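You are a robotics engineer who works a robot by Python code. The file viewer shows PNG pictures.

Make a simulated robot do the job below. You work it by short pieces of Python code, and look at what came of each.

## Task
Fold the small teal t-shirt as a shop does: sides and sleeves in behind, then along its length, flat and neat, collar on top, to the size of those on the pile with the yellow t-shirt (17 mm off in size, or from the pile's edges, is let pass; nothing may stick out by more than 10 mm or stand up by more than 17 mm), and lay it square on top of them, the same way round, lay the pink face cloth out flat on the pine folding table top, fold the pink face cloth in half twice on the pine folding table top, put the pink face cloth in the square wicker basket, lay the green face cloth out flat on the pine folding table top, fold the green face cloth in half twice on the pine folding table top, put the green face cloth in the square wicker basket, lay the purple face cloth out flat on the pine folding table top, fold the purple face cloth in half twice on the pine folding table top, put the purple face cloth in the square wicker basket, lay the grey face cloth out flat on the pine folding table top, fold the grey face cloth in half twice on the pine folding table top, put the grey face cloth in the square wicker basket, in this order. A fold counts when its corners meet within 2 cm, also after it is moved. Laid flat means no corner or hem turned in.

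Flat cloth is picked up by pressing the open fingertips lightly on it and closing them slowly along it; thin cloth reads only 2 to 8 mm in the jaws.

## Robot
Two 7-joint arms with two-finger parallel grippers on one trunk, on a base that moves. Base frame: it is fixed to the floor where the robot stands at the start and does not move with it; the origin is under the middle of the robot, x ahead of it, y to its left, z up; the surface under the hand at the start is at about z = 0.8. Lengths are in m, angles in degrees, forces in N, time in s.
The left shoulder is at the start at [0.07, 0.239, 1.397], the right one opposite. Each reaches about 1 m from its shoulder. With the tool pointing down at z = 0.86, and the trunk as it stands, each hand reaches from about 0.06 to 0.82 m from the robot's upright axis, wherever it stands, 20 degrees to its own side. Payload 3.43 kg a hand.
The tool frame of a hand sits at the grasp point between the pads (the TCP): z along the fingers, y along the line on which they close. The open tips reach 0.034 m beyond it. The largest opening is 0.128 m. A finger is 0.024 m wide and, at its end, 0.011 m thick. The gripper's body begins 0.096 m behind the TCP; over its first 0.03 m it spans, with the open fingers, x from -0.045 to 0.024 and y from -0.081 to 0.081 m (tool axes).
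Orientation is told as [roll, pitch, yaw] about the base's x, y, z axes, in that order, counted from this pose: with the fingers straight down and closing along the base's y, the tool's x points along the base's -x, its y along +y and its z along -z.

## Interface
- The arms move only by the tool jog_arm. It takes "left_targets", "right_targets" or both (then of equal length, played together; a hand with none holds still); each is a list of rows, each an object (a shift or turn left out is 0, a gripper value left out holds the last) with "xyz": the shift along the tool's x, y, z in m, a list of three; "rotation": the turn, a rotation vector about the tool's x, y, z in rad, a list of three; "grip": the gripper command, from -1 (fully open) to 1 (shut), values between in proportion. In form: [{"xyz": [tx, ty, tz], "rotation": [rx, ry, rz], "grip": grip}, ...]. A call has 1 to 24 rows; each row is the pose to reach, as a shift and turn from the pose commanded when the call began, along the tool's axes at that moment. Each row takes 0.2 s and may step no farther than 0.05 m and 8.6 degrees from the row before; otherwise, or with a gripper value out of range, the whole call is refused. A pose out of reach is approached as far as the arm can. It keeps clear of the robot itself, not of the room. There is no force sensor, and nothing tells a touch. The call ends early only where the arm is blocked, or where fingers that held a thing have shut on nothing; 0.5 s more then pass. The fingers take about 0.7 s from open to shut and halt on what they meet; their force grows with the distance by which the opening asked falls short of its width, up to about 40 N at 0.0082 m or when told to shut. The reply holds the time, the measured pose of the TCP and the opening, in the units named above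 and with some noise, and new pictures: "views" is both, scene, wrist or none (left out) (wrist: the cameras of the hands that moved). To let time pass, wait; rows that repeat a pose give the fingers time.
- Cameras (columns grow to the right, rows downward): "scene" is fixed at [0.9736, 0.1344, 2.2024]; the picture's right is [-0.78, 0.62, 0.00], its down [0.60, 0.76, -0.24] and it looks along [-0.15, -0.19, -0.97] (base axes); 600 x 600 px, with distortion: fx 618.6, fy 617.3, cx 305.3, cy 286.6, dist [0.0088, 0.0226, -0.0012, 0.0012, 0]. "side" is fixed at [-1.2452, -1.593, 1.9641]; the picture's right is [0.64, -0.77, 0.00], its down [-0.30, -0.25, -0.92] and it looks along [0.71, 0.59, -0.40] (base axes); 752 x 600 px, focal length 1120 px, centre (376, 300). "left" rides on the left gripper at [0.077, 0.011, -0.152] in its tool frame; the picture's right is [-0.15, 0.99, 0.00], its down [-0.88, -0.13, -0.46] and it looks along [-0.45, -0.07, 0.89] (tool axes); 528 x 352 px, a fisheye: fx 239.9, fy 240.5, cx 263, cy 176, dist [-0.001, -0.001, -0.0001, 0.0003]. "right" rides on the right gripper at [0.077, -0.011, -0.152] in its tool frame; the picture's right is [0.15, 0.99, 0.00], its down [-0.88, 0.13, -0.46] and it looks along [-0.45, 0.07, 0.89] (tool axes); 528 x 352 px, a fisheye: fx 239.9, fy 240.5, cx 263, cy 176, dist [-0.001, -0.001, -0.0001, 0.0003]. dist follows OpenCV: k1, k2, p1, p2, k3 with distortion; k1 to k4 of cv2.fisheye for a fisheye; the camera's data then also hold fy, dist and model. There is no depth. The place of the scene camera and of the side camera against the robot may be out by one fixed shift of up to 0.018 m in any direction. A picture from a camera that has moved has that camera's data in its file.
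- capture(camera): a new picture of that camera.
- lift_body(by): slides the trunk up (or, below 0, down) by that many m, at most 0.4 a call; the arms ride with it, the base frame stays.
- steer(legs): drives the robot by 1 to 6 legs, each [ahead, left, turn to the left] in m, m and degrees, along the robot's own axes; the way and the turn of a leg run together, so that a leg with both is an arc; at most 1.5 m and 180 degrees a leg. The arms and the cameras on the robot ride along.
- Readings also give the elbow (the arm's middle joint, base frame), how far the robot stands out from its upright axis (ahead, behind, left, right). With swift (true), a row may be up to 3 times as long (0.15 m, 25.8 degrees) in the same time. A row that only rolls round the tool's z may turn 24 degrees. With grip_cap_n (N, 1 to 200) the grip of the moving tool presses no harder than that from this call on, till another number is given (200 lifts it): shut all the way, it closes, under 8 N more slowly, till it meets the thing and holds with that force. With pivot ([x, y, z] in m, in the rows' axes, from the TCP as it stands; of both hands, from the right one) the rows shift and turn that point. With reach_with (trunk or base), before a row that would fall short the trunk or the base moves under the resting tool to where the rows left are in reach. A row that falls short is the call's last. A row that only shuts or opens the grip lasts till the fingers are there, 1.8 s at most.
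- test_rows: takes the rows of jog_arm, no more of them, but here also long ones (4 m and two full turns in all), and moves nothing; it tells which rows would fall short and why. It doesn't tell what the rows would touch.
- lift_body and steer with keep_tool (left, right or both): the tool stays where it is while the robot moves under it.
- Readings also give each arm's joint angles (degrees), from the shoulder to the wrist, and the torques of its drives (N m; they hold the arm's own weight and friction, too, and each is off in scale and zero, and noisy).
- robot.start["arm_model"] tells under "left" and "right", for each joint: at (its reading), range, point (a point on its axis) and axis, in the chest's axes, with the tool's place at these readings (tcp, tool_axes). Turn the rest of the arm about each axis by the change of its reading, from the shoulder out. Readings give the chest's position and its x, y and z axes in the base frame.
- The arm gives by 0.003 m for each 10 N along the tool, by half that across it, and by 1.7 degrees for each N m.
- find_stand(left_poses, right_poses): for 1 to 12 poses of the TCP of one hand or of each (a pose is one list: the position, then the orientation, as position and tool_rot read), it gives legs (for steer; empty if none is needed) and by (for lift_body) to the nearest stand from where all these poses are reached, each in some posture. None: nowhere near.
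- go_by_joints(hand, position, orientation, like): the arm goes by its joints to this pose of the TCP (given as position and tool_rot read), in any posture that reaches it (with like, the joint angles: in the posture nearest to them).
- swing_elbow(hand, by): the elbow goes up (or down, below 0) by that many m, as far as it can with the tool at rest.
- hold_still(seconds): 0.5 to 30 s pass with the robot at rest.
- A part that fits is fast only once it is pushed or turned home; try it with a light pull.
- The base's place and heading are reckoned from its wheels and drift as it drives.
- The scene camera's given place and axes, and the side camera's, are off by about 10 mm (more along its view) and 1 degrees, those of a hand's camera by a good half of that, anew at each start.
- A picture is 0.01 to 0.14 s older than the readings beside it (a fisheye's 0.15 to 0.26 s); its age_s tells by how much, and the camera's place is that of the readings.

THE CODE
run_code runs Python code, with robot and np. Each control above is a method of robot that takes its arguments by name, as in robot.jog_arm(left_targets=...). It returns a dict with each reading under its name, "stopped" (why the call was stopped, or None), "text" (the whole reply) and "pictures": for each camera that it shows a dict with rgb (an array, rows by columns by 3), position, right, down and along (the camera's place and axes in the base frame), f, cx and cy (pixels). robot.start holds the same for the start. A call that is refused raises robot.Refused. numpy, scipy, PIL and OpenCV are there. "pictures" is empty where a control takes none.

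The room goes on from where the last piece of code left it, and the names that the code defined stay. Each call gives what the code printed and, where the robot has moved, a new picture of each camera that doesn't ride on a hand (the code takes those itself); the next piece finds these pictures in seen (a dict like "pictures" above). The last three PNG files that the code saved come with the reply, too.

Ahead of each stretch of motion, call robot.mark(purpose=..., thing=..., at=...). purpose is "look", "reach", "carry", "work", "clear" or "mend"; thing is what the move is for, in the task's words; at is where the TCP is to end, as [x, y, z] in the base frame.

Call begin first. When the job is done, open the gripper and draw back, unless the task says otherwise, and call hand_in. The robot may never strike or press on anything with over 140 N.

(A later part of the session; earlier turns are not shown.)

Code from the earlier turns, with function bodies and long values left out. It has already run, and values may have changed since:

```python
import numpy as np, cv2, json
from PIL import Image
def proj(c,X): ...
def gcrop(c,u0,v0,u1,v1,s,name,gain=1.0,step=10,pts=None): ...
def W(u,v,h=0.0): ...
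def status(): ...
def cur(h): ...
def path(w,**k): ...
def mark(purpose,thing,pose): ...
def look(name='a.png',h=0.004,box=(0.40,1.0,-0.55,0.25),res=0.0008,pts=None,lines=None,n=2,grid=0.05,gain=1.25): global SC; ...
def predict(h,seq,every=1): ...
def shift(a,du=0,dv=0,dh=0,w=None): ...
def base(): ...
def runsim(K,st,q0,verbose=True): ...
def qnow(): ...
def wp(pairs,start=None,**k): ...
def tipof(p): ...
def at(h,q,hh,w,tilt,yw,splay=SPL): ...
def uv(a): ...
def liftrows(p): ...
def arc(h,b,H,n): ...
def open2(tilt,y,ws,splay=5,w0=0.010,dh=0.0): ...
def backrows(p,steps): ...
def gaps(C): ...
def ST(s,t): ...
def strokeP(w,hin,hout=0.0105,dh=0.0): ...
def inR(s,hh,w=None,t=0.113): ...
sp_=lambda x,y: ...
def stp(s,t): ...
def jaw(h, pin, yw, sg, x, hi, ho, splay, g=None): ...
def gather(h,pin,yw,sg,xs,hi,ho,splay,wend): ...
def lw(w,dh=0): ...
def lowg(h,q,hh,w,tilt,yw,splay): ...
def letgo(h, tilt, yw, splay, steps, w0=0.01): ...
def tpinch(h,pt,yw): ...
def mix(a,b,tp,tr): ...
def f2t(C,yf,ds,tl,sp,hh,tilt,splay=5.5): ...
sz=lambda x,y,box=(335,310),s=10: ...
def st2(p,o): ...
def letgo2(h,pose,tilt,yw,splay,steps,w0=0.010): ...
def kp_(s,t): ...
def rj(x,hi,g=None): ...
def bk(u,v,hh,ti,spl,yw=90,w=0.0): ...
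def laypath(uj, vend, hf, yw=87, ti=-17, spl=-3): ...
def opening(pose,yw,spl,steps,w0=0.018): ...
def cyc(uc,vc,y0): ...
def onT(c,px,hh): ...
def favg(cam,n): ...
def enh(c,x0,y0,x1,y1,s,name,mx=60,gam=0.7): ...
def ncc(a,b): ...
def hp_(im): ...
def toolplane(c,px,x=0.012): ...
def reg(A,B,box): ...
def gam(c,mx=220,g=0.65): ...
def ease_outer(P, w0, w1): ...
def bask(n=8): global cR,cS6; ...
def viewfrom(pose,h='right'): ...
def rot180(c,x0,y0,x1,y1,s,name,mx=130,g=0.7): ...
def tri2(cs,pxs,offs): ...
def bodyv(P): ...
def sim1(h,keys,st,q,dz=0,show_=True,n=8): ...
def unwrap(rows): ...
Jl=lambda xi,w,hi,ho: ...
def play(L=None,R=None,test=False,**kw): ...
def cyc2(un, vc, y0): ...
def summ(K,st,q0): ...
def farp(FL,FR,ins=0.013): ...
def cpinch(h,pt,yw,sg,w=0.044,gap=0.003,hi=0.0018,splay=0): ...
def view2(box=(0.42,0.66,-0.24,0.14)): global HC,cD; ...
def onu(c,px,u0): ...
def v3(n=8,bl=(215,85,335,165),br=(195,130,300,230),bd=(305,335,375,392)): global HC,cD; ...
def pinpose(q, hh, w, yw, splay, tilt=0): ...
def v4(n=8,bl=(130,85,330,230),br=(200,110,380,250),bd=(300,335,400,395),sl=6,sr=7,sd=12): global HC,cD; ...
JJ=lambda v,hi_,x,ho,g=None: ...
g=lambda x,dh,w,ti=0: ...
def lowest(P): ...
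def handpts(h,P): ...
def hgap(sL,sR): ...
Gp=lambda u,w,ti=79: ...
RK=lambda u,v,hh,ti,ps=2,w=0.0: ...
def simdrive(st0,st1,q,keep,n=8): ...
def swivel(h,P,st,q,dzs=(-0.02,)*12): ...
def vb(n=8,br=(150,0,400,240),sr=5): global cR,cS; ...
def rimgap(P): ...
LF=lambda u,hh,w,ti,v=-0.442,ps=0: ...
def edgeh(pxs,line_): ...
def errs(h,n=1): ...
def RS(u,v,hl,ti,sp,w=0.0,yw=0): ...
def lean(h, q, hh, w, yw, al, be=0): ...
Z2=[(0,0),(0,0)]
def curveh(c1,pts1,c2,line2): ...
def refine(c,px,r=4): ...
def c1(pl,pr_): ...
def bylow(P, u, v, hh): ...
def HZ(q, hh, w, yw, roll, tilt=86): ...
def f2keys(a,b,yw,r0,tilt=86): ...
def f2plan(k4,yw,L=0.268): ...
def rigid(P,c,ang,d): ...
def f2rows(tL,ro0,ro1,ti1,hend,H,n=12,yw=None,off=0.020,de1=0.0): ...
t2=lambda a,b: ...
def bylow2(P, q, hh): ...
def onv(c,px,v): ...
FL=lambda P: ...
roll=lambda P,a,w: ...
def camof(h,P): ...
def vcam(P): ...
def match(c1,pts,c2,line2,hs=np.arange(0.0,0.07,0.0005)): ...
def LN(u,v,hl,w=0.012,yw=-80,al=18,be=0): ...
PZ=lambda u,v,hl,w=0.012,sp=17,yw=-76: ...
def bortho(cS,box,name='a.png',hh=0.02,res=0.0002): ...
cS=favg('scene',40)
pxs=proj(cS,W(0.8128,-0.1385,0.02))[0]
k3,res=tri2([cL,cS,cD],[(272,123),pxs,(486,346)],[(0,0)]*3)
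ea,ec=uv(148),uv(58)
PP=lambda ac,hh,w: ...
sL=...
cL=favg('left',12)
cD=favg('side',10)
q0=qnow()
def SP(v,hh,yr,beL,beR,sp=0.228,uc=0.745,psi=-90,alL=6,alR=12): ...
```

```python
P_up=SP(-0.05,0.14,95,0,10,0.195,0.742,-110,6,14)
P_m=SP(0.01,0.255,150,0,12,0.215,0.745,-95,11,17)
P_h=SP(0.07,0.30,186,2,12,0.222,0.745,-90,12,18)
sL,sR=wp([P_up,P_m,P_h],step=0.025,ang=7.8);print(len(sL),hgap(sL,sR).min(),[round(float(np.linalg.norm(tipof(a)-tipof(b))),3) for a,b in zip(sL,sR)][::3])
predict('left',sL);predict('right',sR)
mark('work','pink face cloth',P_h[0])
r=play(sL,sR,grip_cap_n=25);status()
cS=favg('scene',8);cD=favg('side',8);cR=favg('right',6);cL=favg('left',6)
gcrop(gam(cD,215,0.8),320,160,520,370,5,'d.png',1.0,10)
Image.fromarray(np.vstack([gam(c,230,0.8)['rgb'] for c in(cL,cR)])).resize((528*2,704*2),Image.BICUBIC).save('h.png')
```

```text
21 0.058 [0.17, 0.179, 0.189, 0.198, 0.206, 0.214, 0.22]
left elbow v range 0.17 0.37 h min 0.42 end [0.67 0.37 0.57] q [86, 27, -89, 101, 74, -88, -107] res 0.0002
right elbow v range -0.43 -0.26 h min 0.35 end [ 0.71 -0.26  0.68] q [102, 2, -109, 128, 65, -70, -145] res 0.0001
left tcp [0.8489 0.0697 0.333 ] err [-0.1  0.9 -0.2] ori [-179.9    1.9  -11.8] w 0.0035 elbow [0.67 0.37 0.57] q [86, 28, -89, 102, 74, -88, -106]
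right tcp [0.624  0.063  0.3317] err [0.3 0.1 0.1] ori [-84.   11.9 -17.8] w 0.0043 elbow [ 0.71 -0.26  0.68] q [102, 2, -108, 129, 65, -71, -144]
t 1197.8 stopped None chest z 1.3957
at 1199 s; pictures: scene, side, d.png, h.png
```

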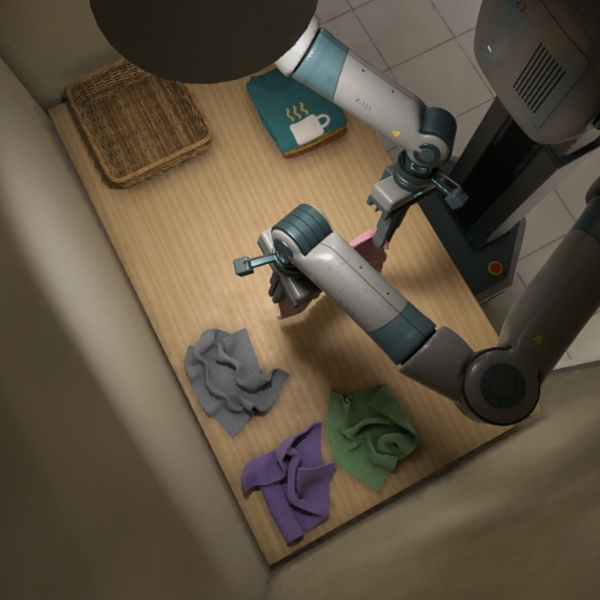

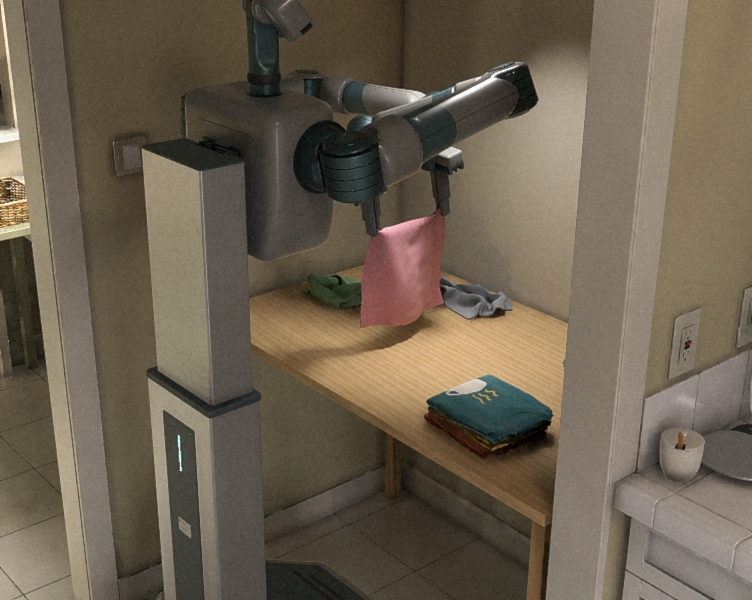

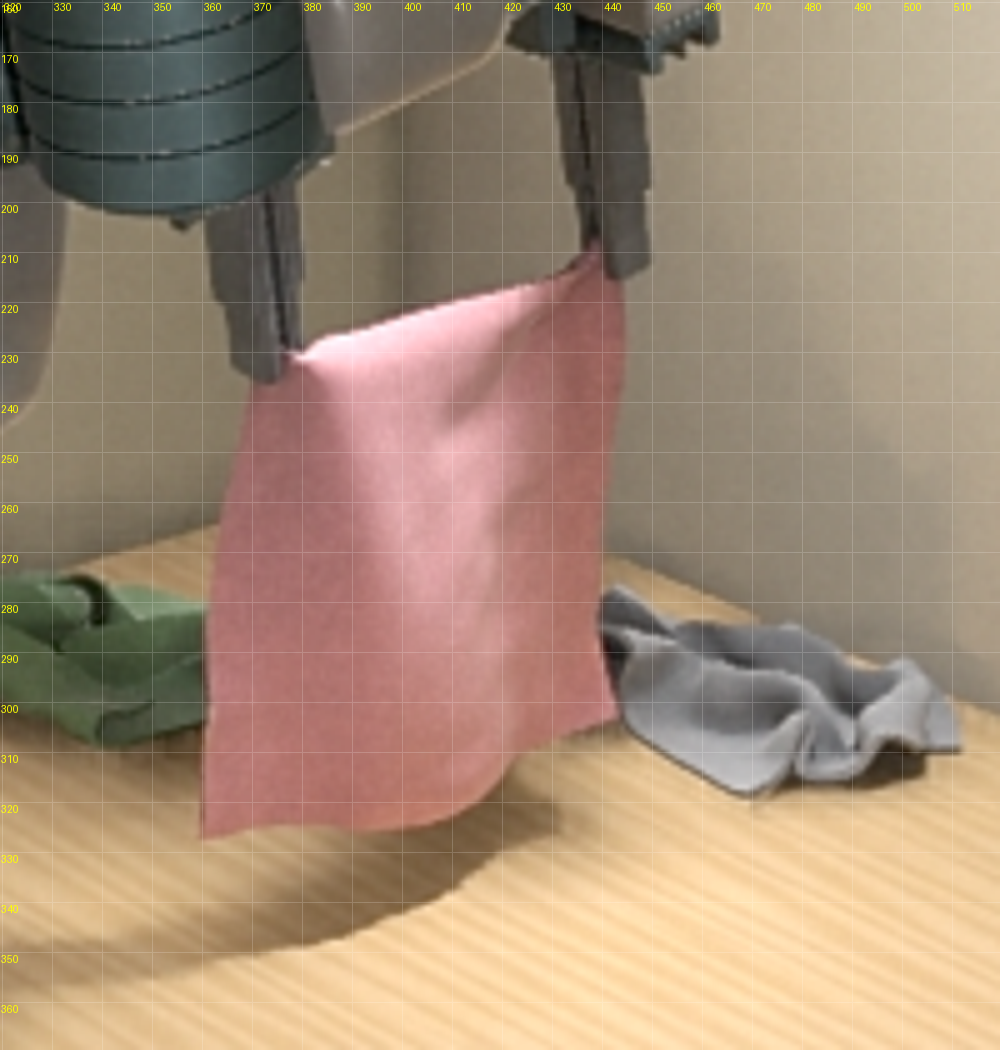

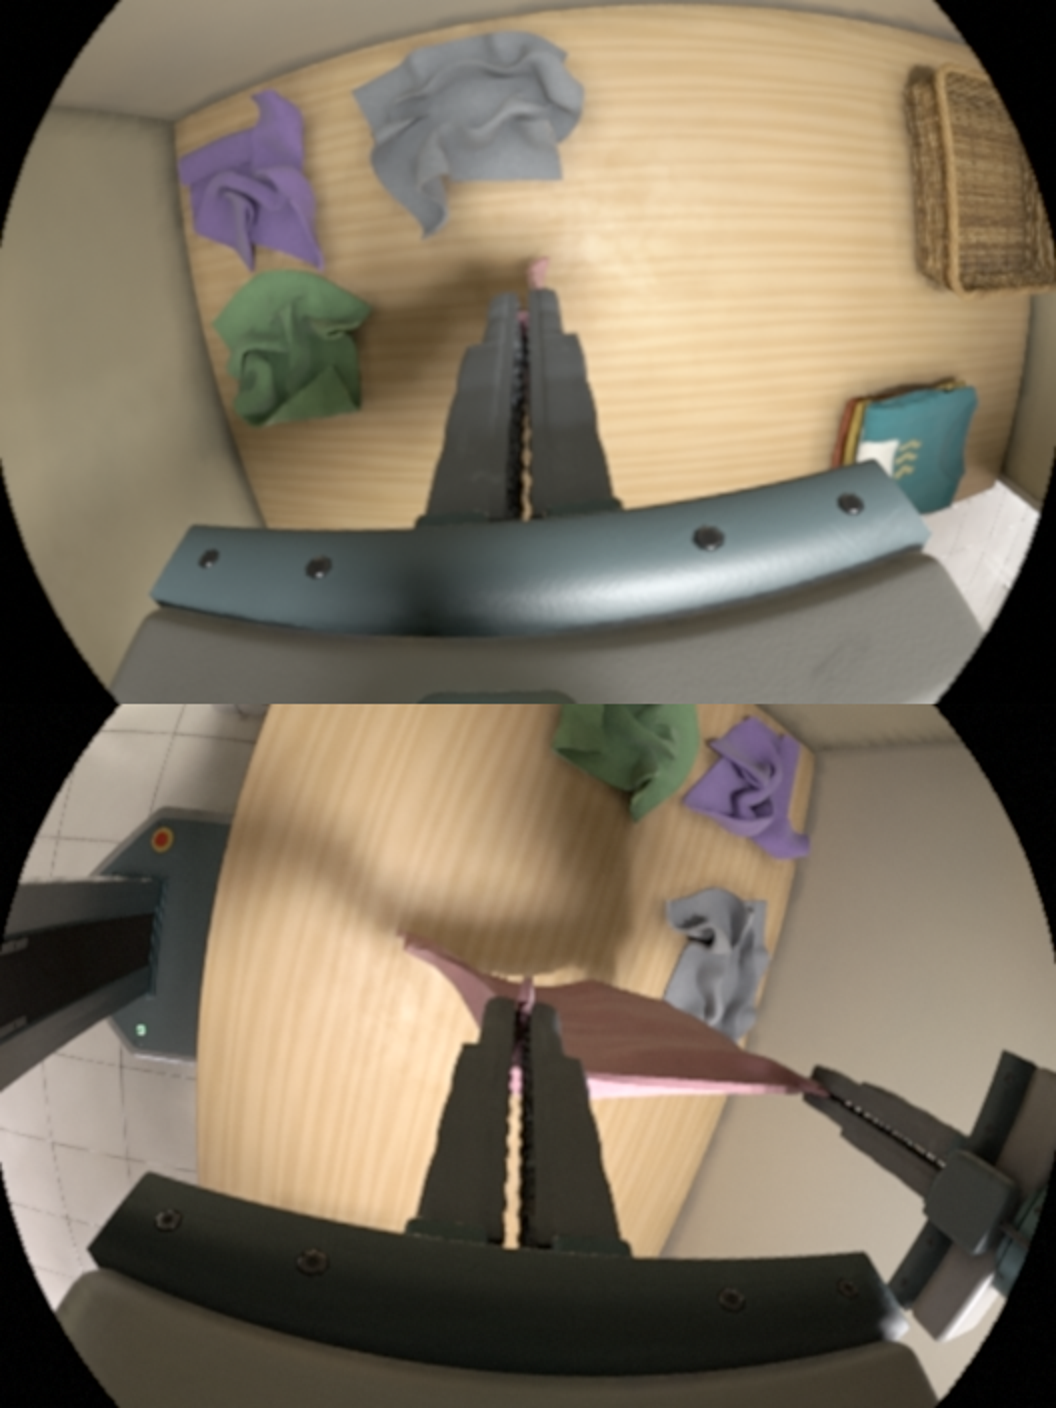

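```python
LKs=[SP(v,hh,186,bl,br,0.224,0.740,-90,al,ar) for v,hh,bl,br,al,ar in[(0.108,0.282,4,13,12,18),(0.102,0.243,5,15,11,17),(0.06,0.197,6,17,10,15),(0.013,0.151,7,19,9,14),(-0.037,0.101,7,21,8,13),(-0.105,0.038,7,22,7,12),(-0.145,0.016,7,22,6,11)]]
sL,sR=wp(LKs,step=0.028);print(len(sL),hgap(sL,sR).min());predict('left',sL);E=predict('right',sR)
if E[:,1].min()>-0.585:
    r=play(sL,sR);status()
    look('a.png',h=0.005,box=(0.55,0.95,-0.25,0.2),res=0.0005,n=6,gain=1.1)
    HC={h:favg(h,6) for h in('left','right')};cD=favg('side',8)
    gcrop(gam(cD,215,0.8),340,280,530,385,6,'d.png',1.0,10)
    Image.fromarray(np.vstack([gam(HC[h],230,0.8)['rgb'][0:260,100:430] for h in('left','right')])).resize((330*3,520*3),Image.BICUBIC).save('h.png')
```

```text
16 0.101
left elbow v range 0.08 0.39 h min 0.41 end [0.64 0.08 0.41] q [63, -13, -99, 43, 64, -73, -116] res 0.0
right elbow v range -0.5 -0.23 h min 0.48 end [ 0.63 -0.5   0.48] q [74, 35, -136, 119, 18, -38, -153] res 0.0002
left tcp [ 0.8487 -0.1489  0.0496] err [0.2 0.3 0. ] ori [179.9   7.1  -6.3] w 0.0035 elbow [0.65 0.09 0.41] q [63, -11, -98, 47, 63, -74, -114]
right tcp [ 0.6219 -0.1581  0.0471] err [-0.1 -0.4  0.2] ori [-84.1  21.9 -11.3] w 0.0043 elbow [ 0.63 -0.5   0.48] q [74, 35, -136, 120, 17, -40, -153]
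t 1203.5 stopped None chest z 1.3954
at 1204 s; pictures: scene, side, a.png, d.png, h.png
```

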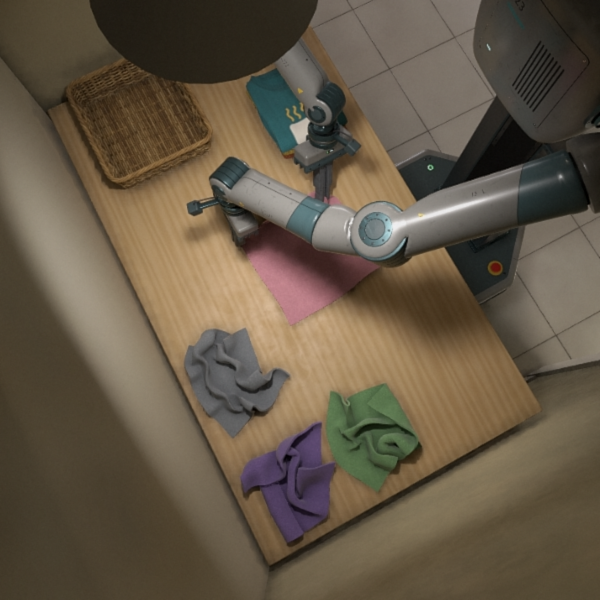

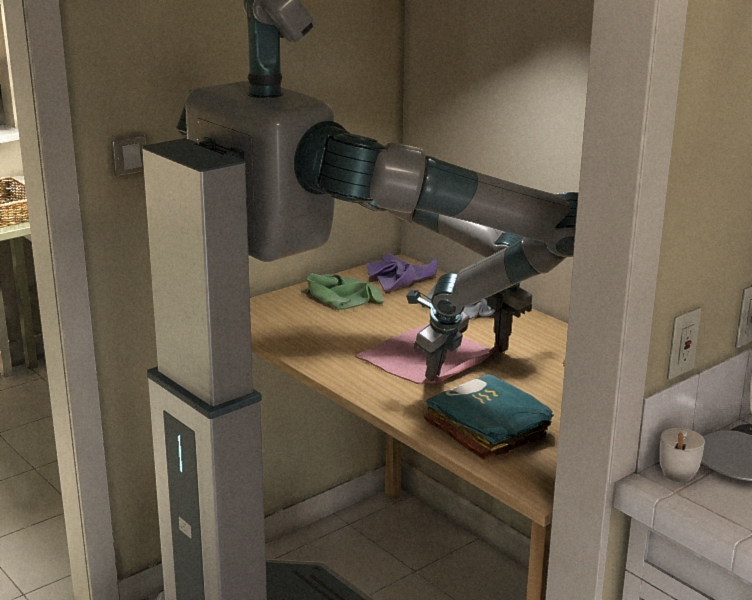

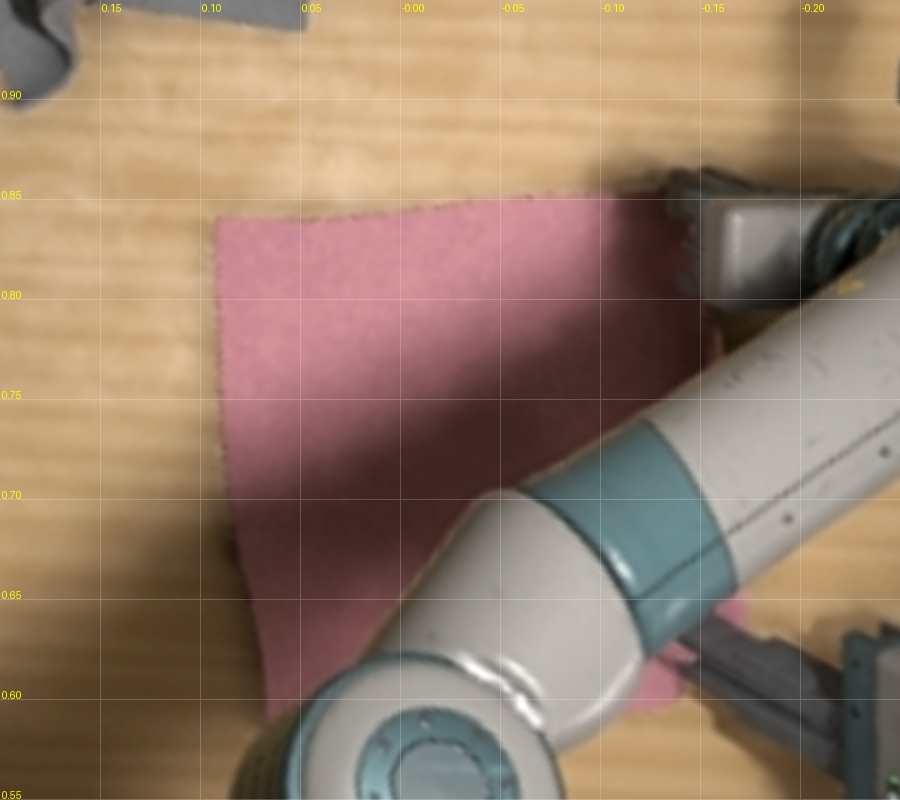

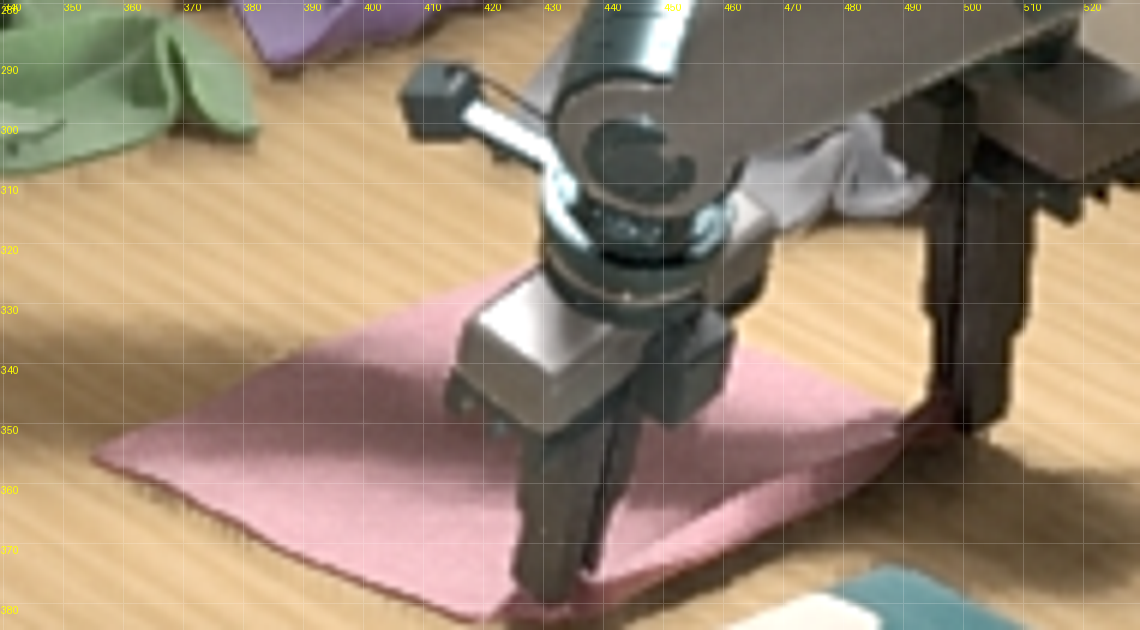

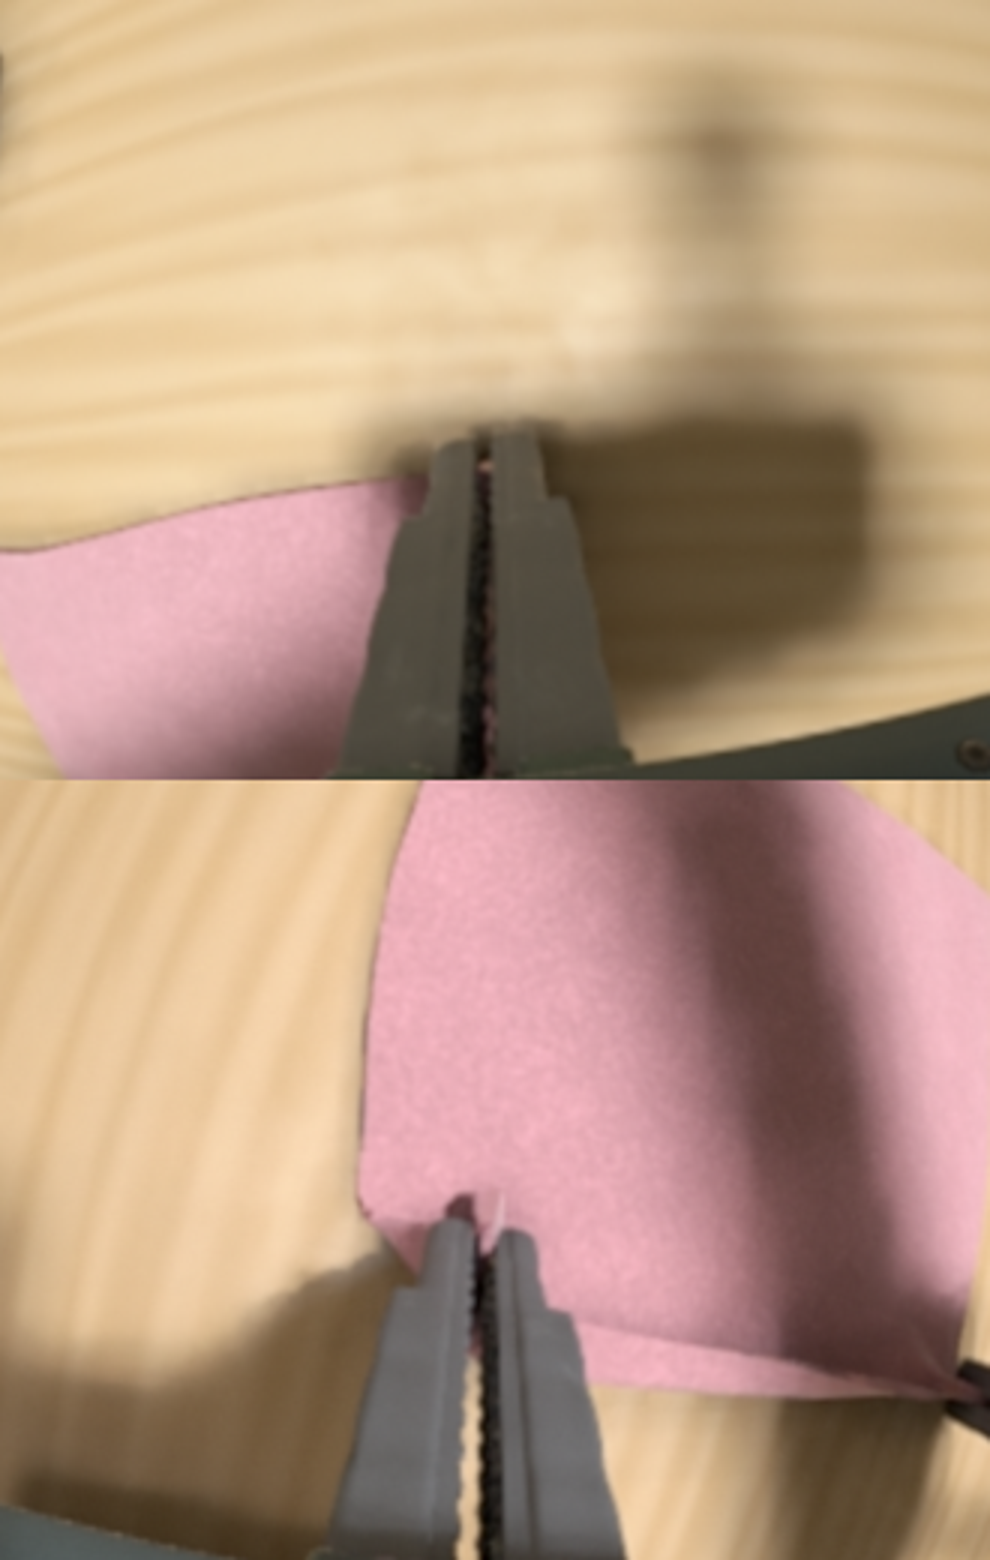

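```python
Lc,Rc=cur('left'),cur('right')
sL=[shift(Lc,0,-0.006,0,0.016),shift(Lc,0,-0.014,0,0.030),shift(Lc,0,-0.022,0.001,0.046),shift(Lc,0,-0.026,0.004,0.052),shift(Lc,0,-0.027,0.02,0.052),shift(Lc,-0.002,-0.02,0.045,0.05)]
sR=[Rc,shift(Rc,-0.003,-0.003,0.002),shift(Rc,-0.009,-0.010,0.005),shift(Rc,-0.017,-0.020,0.007),shift(Rc,-0.025,-0.030,0.005),shift(Rc,-0.030,-0.037,0.001)]
E=predict('left',sL);E=predict('right',sR)
mark('clear','pink face cloth',sR[-1])
r=play(sL,sR);status()
HC={h:favg(h,6) for h in('left','right')};cD=favg('side',8)
gcrop(gam(cD,215,0.8),340,280,530,400,6,'d.png',1.0,10)
Image.fromarray(np.vstack([gam(HC[h],230,0.8)['rgb'][0:260,100:430] for h in('left','right')])).resize((330*3,520*3),Image.BICUBIC).save('h.png')
```

```text
left elbow v range 0.05 0.08 h min 0.41 end [0.65 0.08 0.43] q [66, -13, -97, 48, 65, -78, -113] res 0.0
right elbow v range -0.54 -0.5 h min 0.48 end [ 0.61 -0.54  0.48] q [73, 41, -137, 123, 13, -39, -154] res 0.0002
left tcp [ 0.847  -0.1685  0.0948] err [0.5 0.7 0.2] ori [179.8   7.2  -6.1] w 0.0516 elbow [0.66 0.08 0.43] q [67, -12, -98, 51, 65, -78, -112]
right tcp [ 0.5918 -0.1953  0.0474] err [-0.2 -0.5 -0.5] ori [-84.   21.9 -11.2] w 0.0043 elbow [ 0.6  -0.54  0.48] q [73, 41, -137, 124, 12, -40, -153]
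t 1205.3 stopped None chest z 1.3951
at 1205 s; pictures: scene, side, d.png, h.png
```

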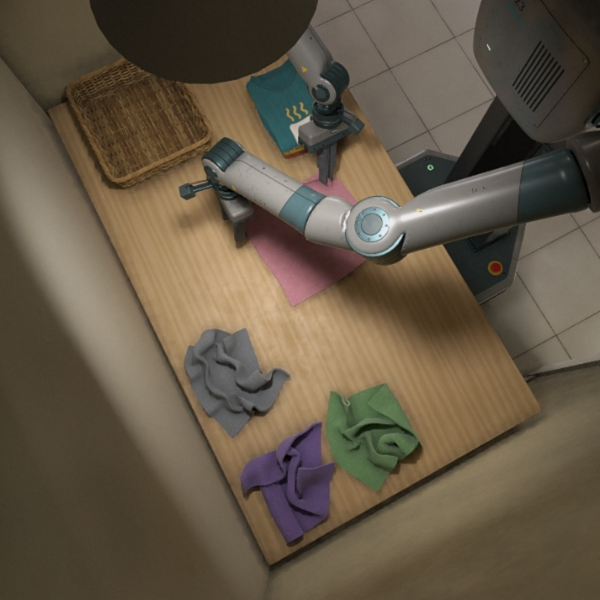

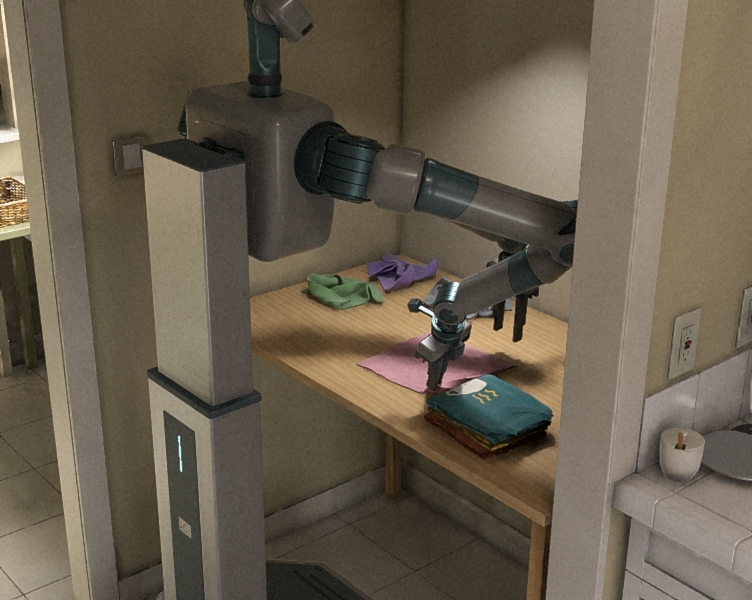

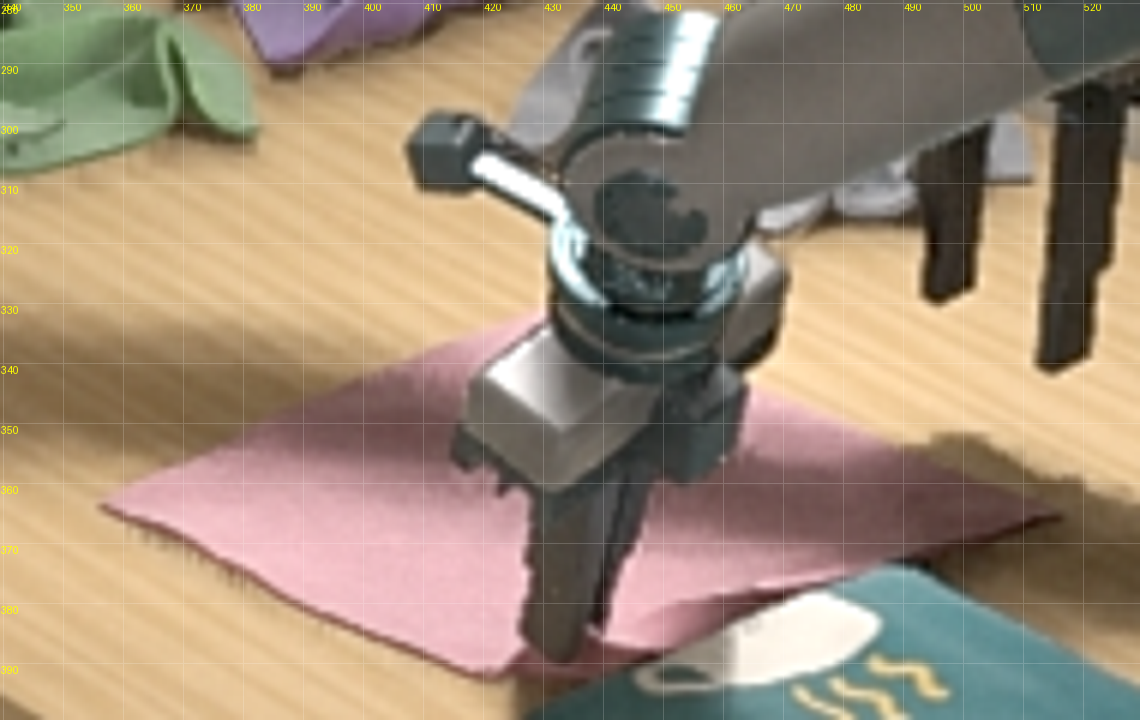

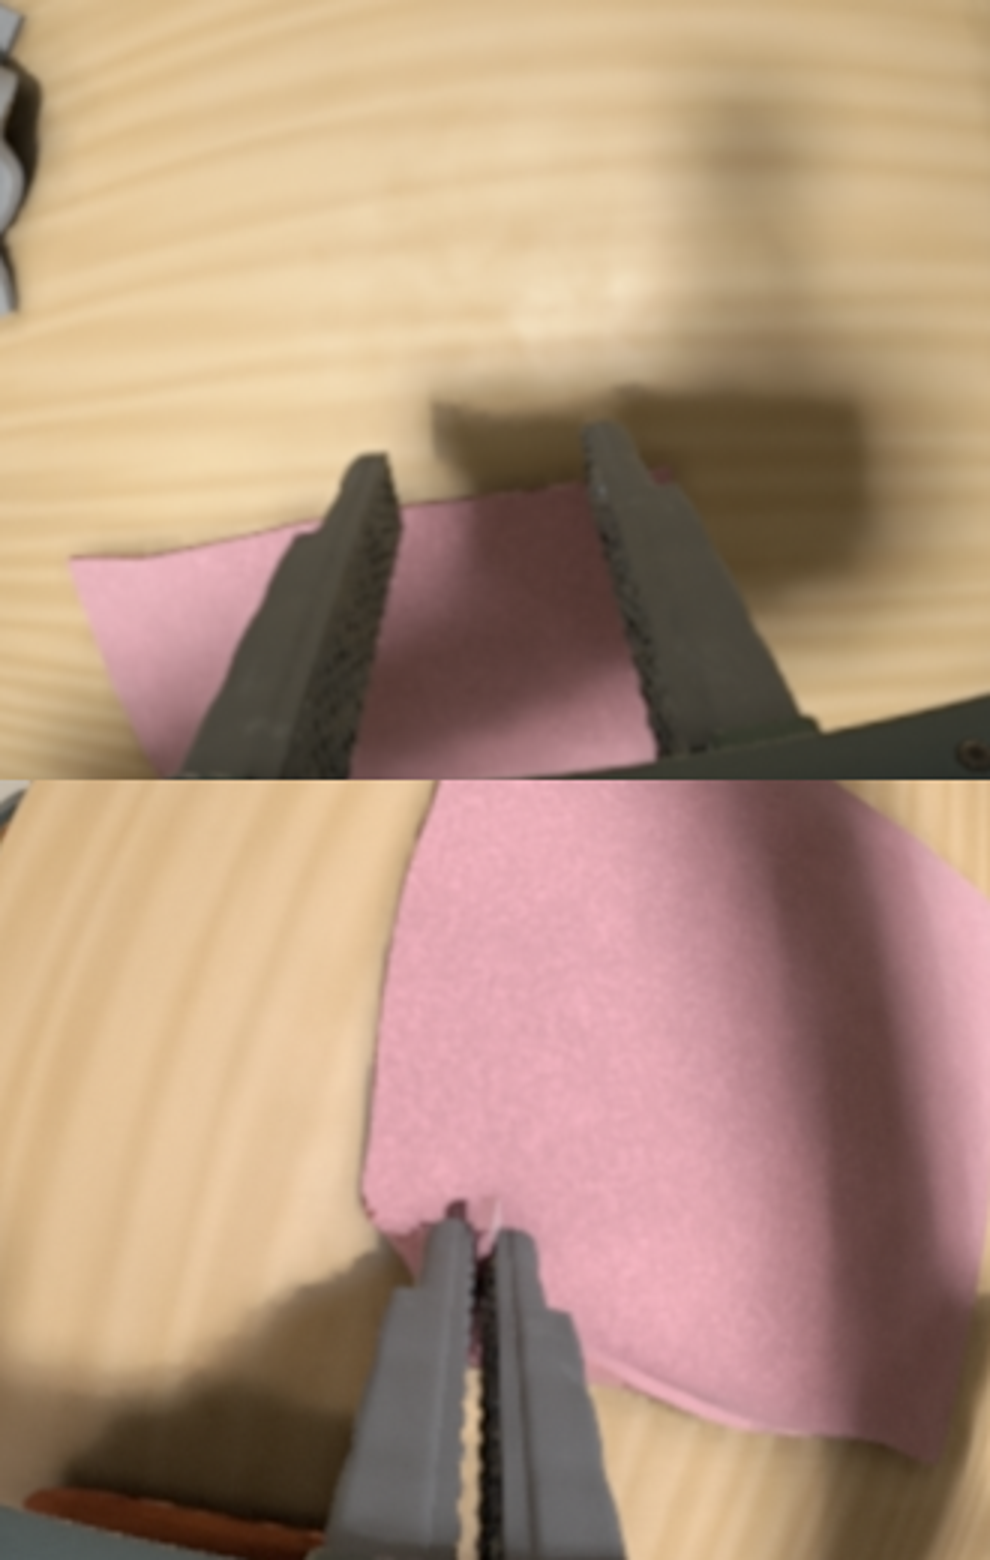

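```python
Lc,Rc=cur('left'),cur('right')
sR=[shift(Rc,-0.003,0,0.002,0.016),shift(Rc,-0.010,0,0.004,0.032),shift(Rc,-0.018,0,0.008,0.048),shift(Rc,-0.021,0.0,0.02,0.056),shift(Rc,-0.02,0.004,0.04,0.056),shift(Rc,-0.016,0.012,0.06,0.054)]
preL=at('left',(0.80,0.02),0.055,0.046,0,0,0)
sL=path([Lc,mix(Lc,preL,0.6,0.4),preL],step=0.035,ang=8)
print(hgap(sL,sR).min());E=predict('left',sL);E=predict('right',sR)
r=play(sL,sR);status()
HC={h:favg(h,6) for h in('left','right')};cD=favg('side',8)
look('a.png',h=0.005,box=(0.50,0.90,-0.28,0.12),res=0.0004,n=8,gain=1.1)
Image.fromarray(np.vstack([gam(HC[h],230,0.8)['rgb'][0:260,100:430] for h in('left','right')])).resize((330*3,520*3),Image.BICUBIC).save('h.png')
```

```text
0.143
left elbow v range 0.09 0.31 h min 0.38 end [0.63 0.31 0.38] q [58, 19, -83, 84, 61, -83, -25] res 0.0001
right elbow v range -0.55 -0.54 h min 0.47 end [ 0.61 -0.54  0.51] q [79, 41, -138, 133, 16, -46, -153] res 0.0002
left tcp [0.8003 0.0209 0.0895] err [0.3 0.9 0.5] ori [-89.8  -0.1  -0.1] w 0.0455 elbow [0.63 0.31 0.38] q [58, 19, -82, 85, 60, -84, -25]
right tcp [ 0.5757 -0.1834  0.1077] err [-0.2 -0.6 -0.2] ori [-84.2  22.2 -11.2] w 0.0534 elbow [ 0.61 -0.55  0.51] q [78, 42, -137, 134, 15, -47, -153]
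t 1208.3 stopped None chest z 1.396
at 1208 s; pictures: scene, side, a.png, h.png
```

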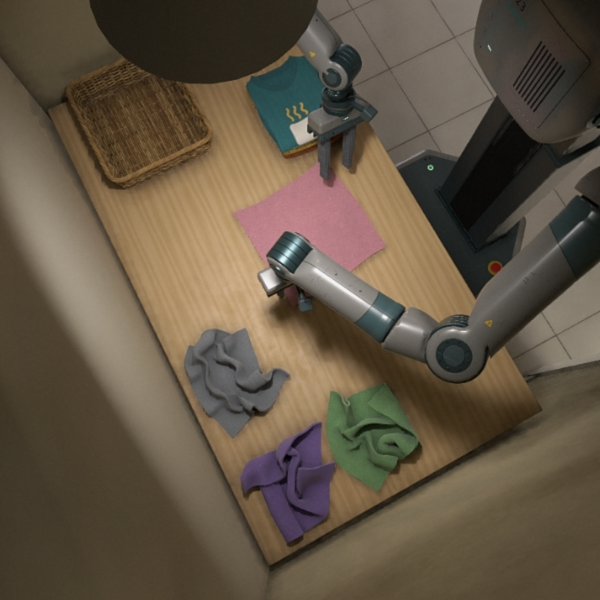

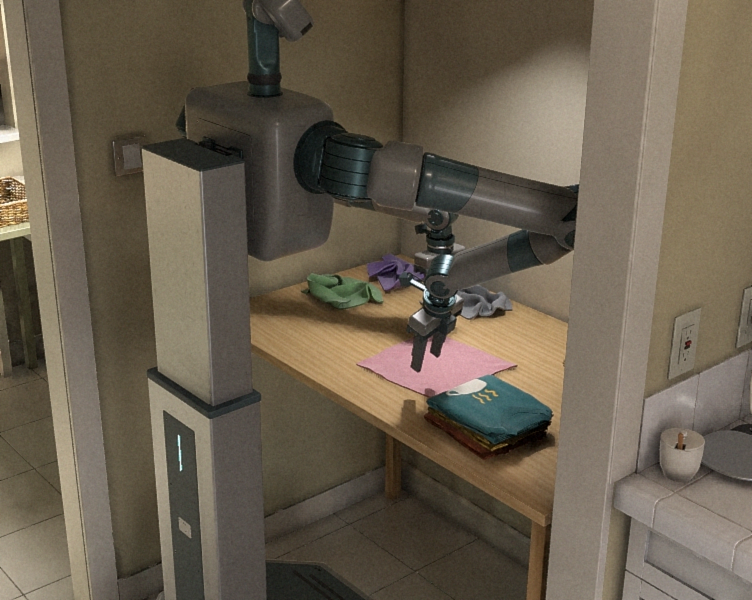

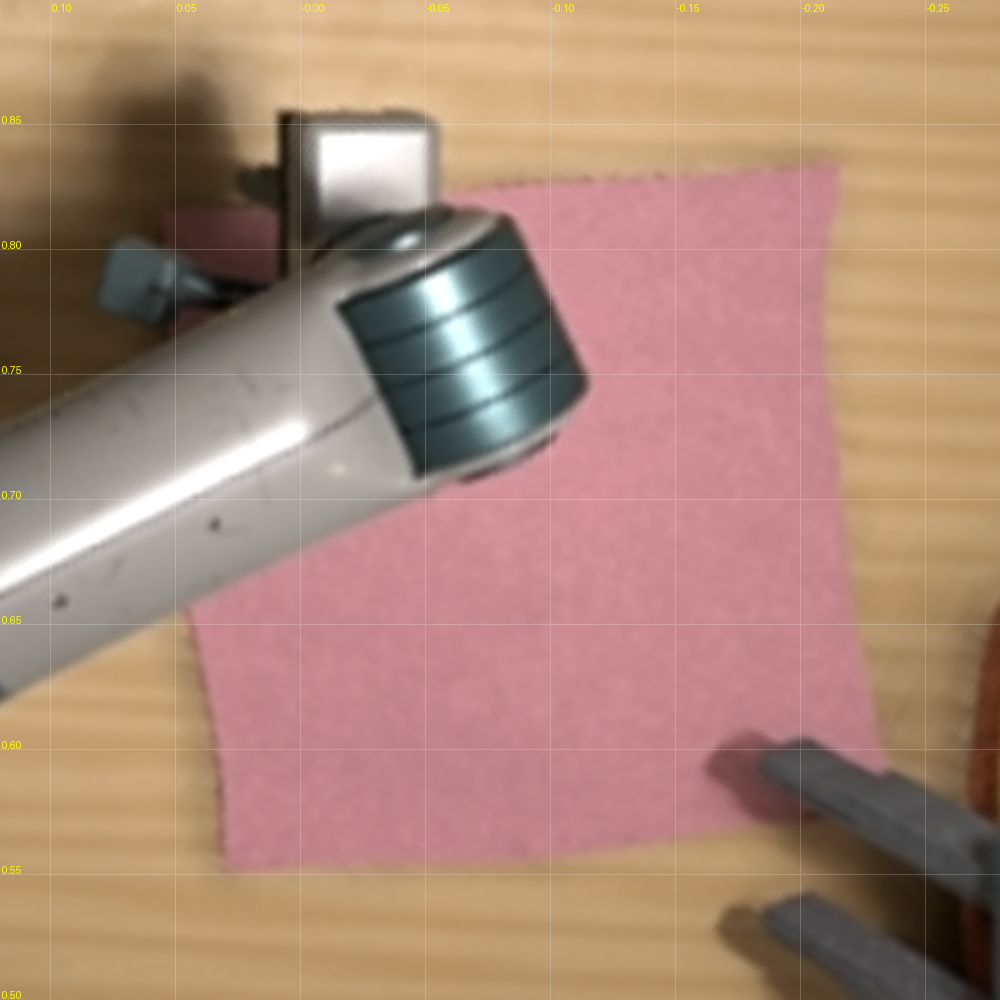

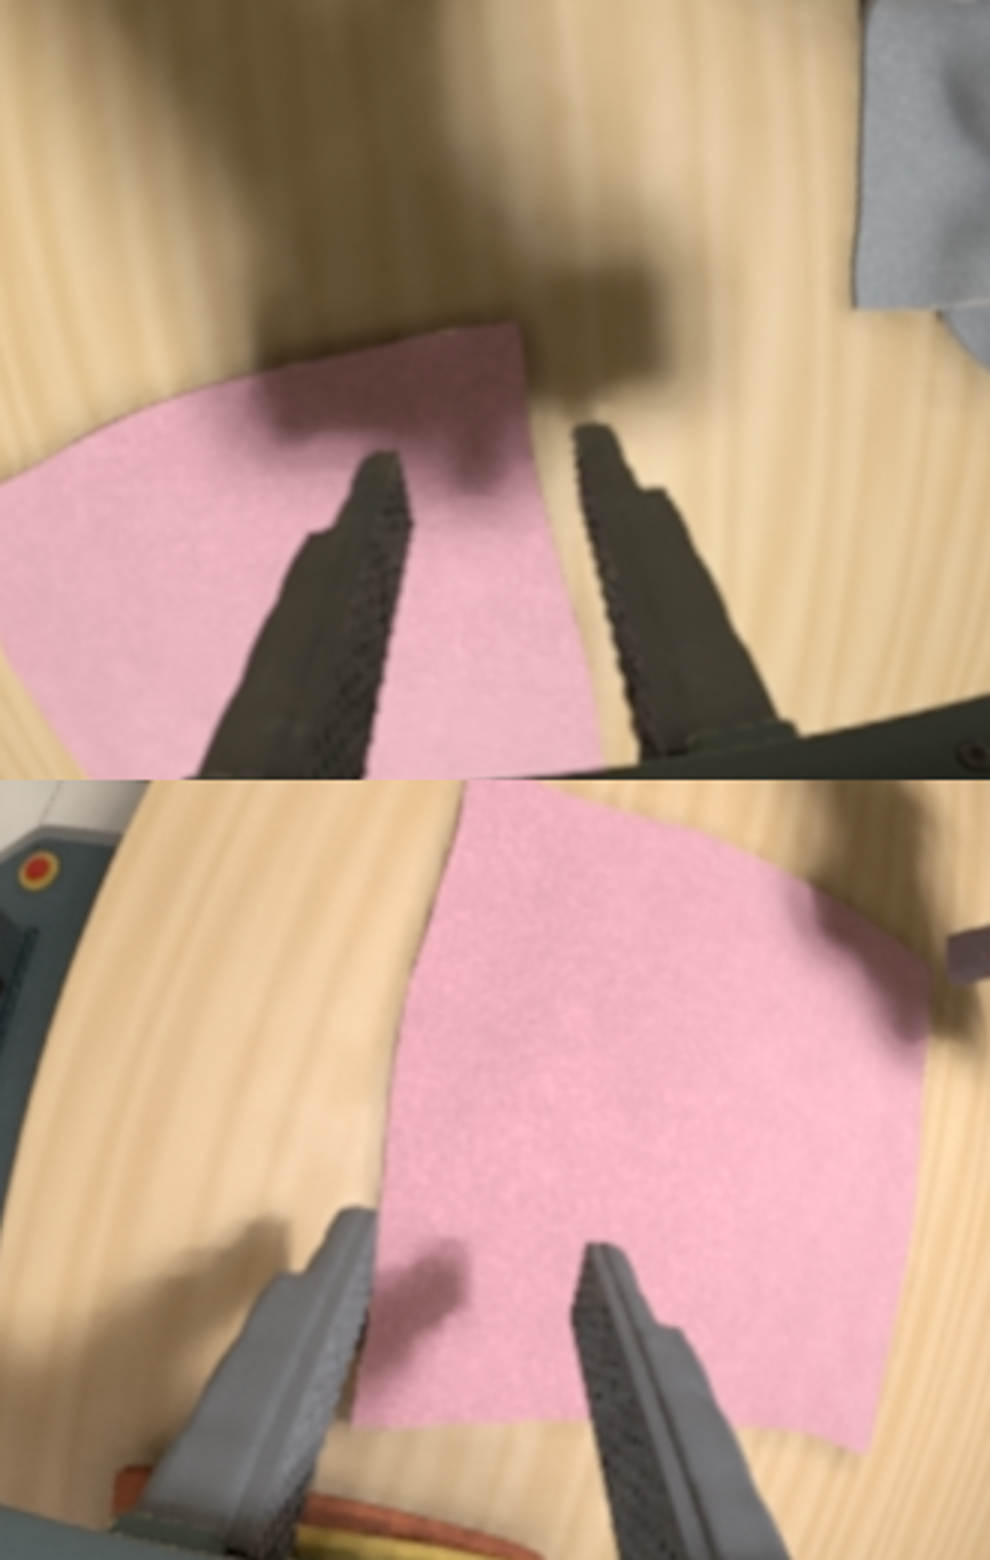

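```python
f=lambda x,y:(100+x/3,y/3)
FLl=onT(HC['left'],f(518,321),0.004);print('FL left',FLl.round(4))
for nm,p in[('NR',(353,1424-780)),('FR',(866,1452-780)),('FL',(933,975-780))]: print(nm,'right',onT(HC['right'],f(*p),0.004).round(4))
FRs=np.array([0.834,-0.215])
preR=at('right',FRs+np.array([-0.02,0.014]),0.05,0.046,0,4.5,0)
Rc=cur('right')
w1=lean('right',(0.66,-0.19),0.095,0.05,125,10,14);w2=lean('right',(0.75,-0.20),0.085,0.046,62,5,6)
sR=path([Rc,w1,w2,preR],step=0.035,ang=8.2);print(len(sR),hgap([cur('left')],sR).min());E=predict('right',sR)
if E[:,1].min()>-0.585:
    mark('reach','pink face cloth',shift(preR,dh=-0.048))
    r=play(None,sR);status()
    HC={h:favg(h,8) for h in('left','right')}
    gcrop(gam(HC['left'],215,0.8),230,70,320,160,8,'e.png',1.0,5)
    gcrop(gam(HC['right'],215,0.8),190,80,290,170,8,'f.png',1.0,5)
    look('a.png',h=0.005,box=(0.50,0.90,-0.28,0.12),res=0.0004,n=10,gain=1.1)
```

```text
FL left [0.8138 0.0506 0.004 ]
NR right [ 0.5727 -0.2408  0.004 ]
FR right [ 0.8369 -0.2202  0.004 ]
FL right [0.8197 0.0449 0.004 ]
24 0.094
right elbow v range -0.56 -0.46 h min 0.44 end [ 0.64 -0.46  0.44] q [67, 30, -97, 87, 70, -71, -33] res 0.0001
left tcp [0.8003 0.0209 0.0896] err [0.3 0.9 0.6] ori [-89.9  -0.1  -0.1] w 0.0455 elbow [0.63 0.31 0.38] q [58, 19, -82, 85, 60, -84, -25]
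right tcp [ 0.8141 -0.2008  0.0841] err [0.1 0.2 0.1] ori [94.4 -0.   0.1] w 0.0473 elbow [ 0.64 -0.47  0.44] q [67, 31, -97, 88, 69, -71, -32]
t 1213.5 stopped None chest z 1.395
at 1213 s; pictures: scene, side, e.png, f.png, a.png
```

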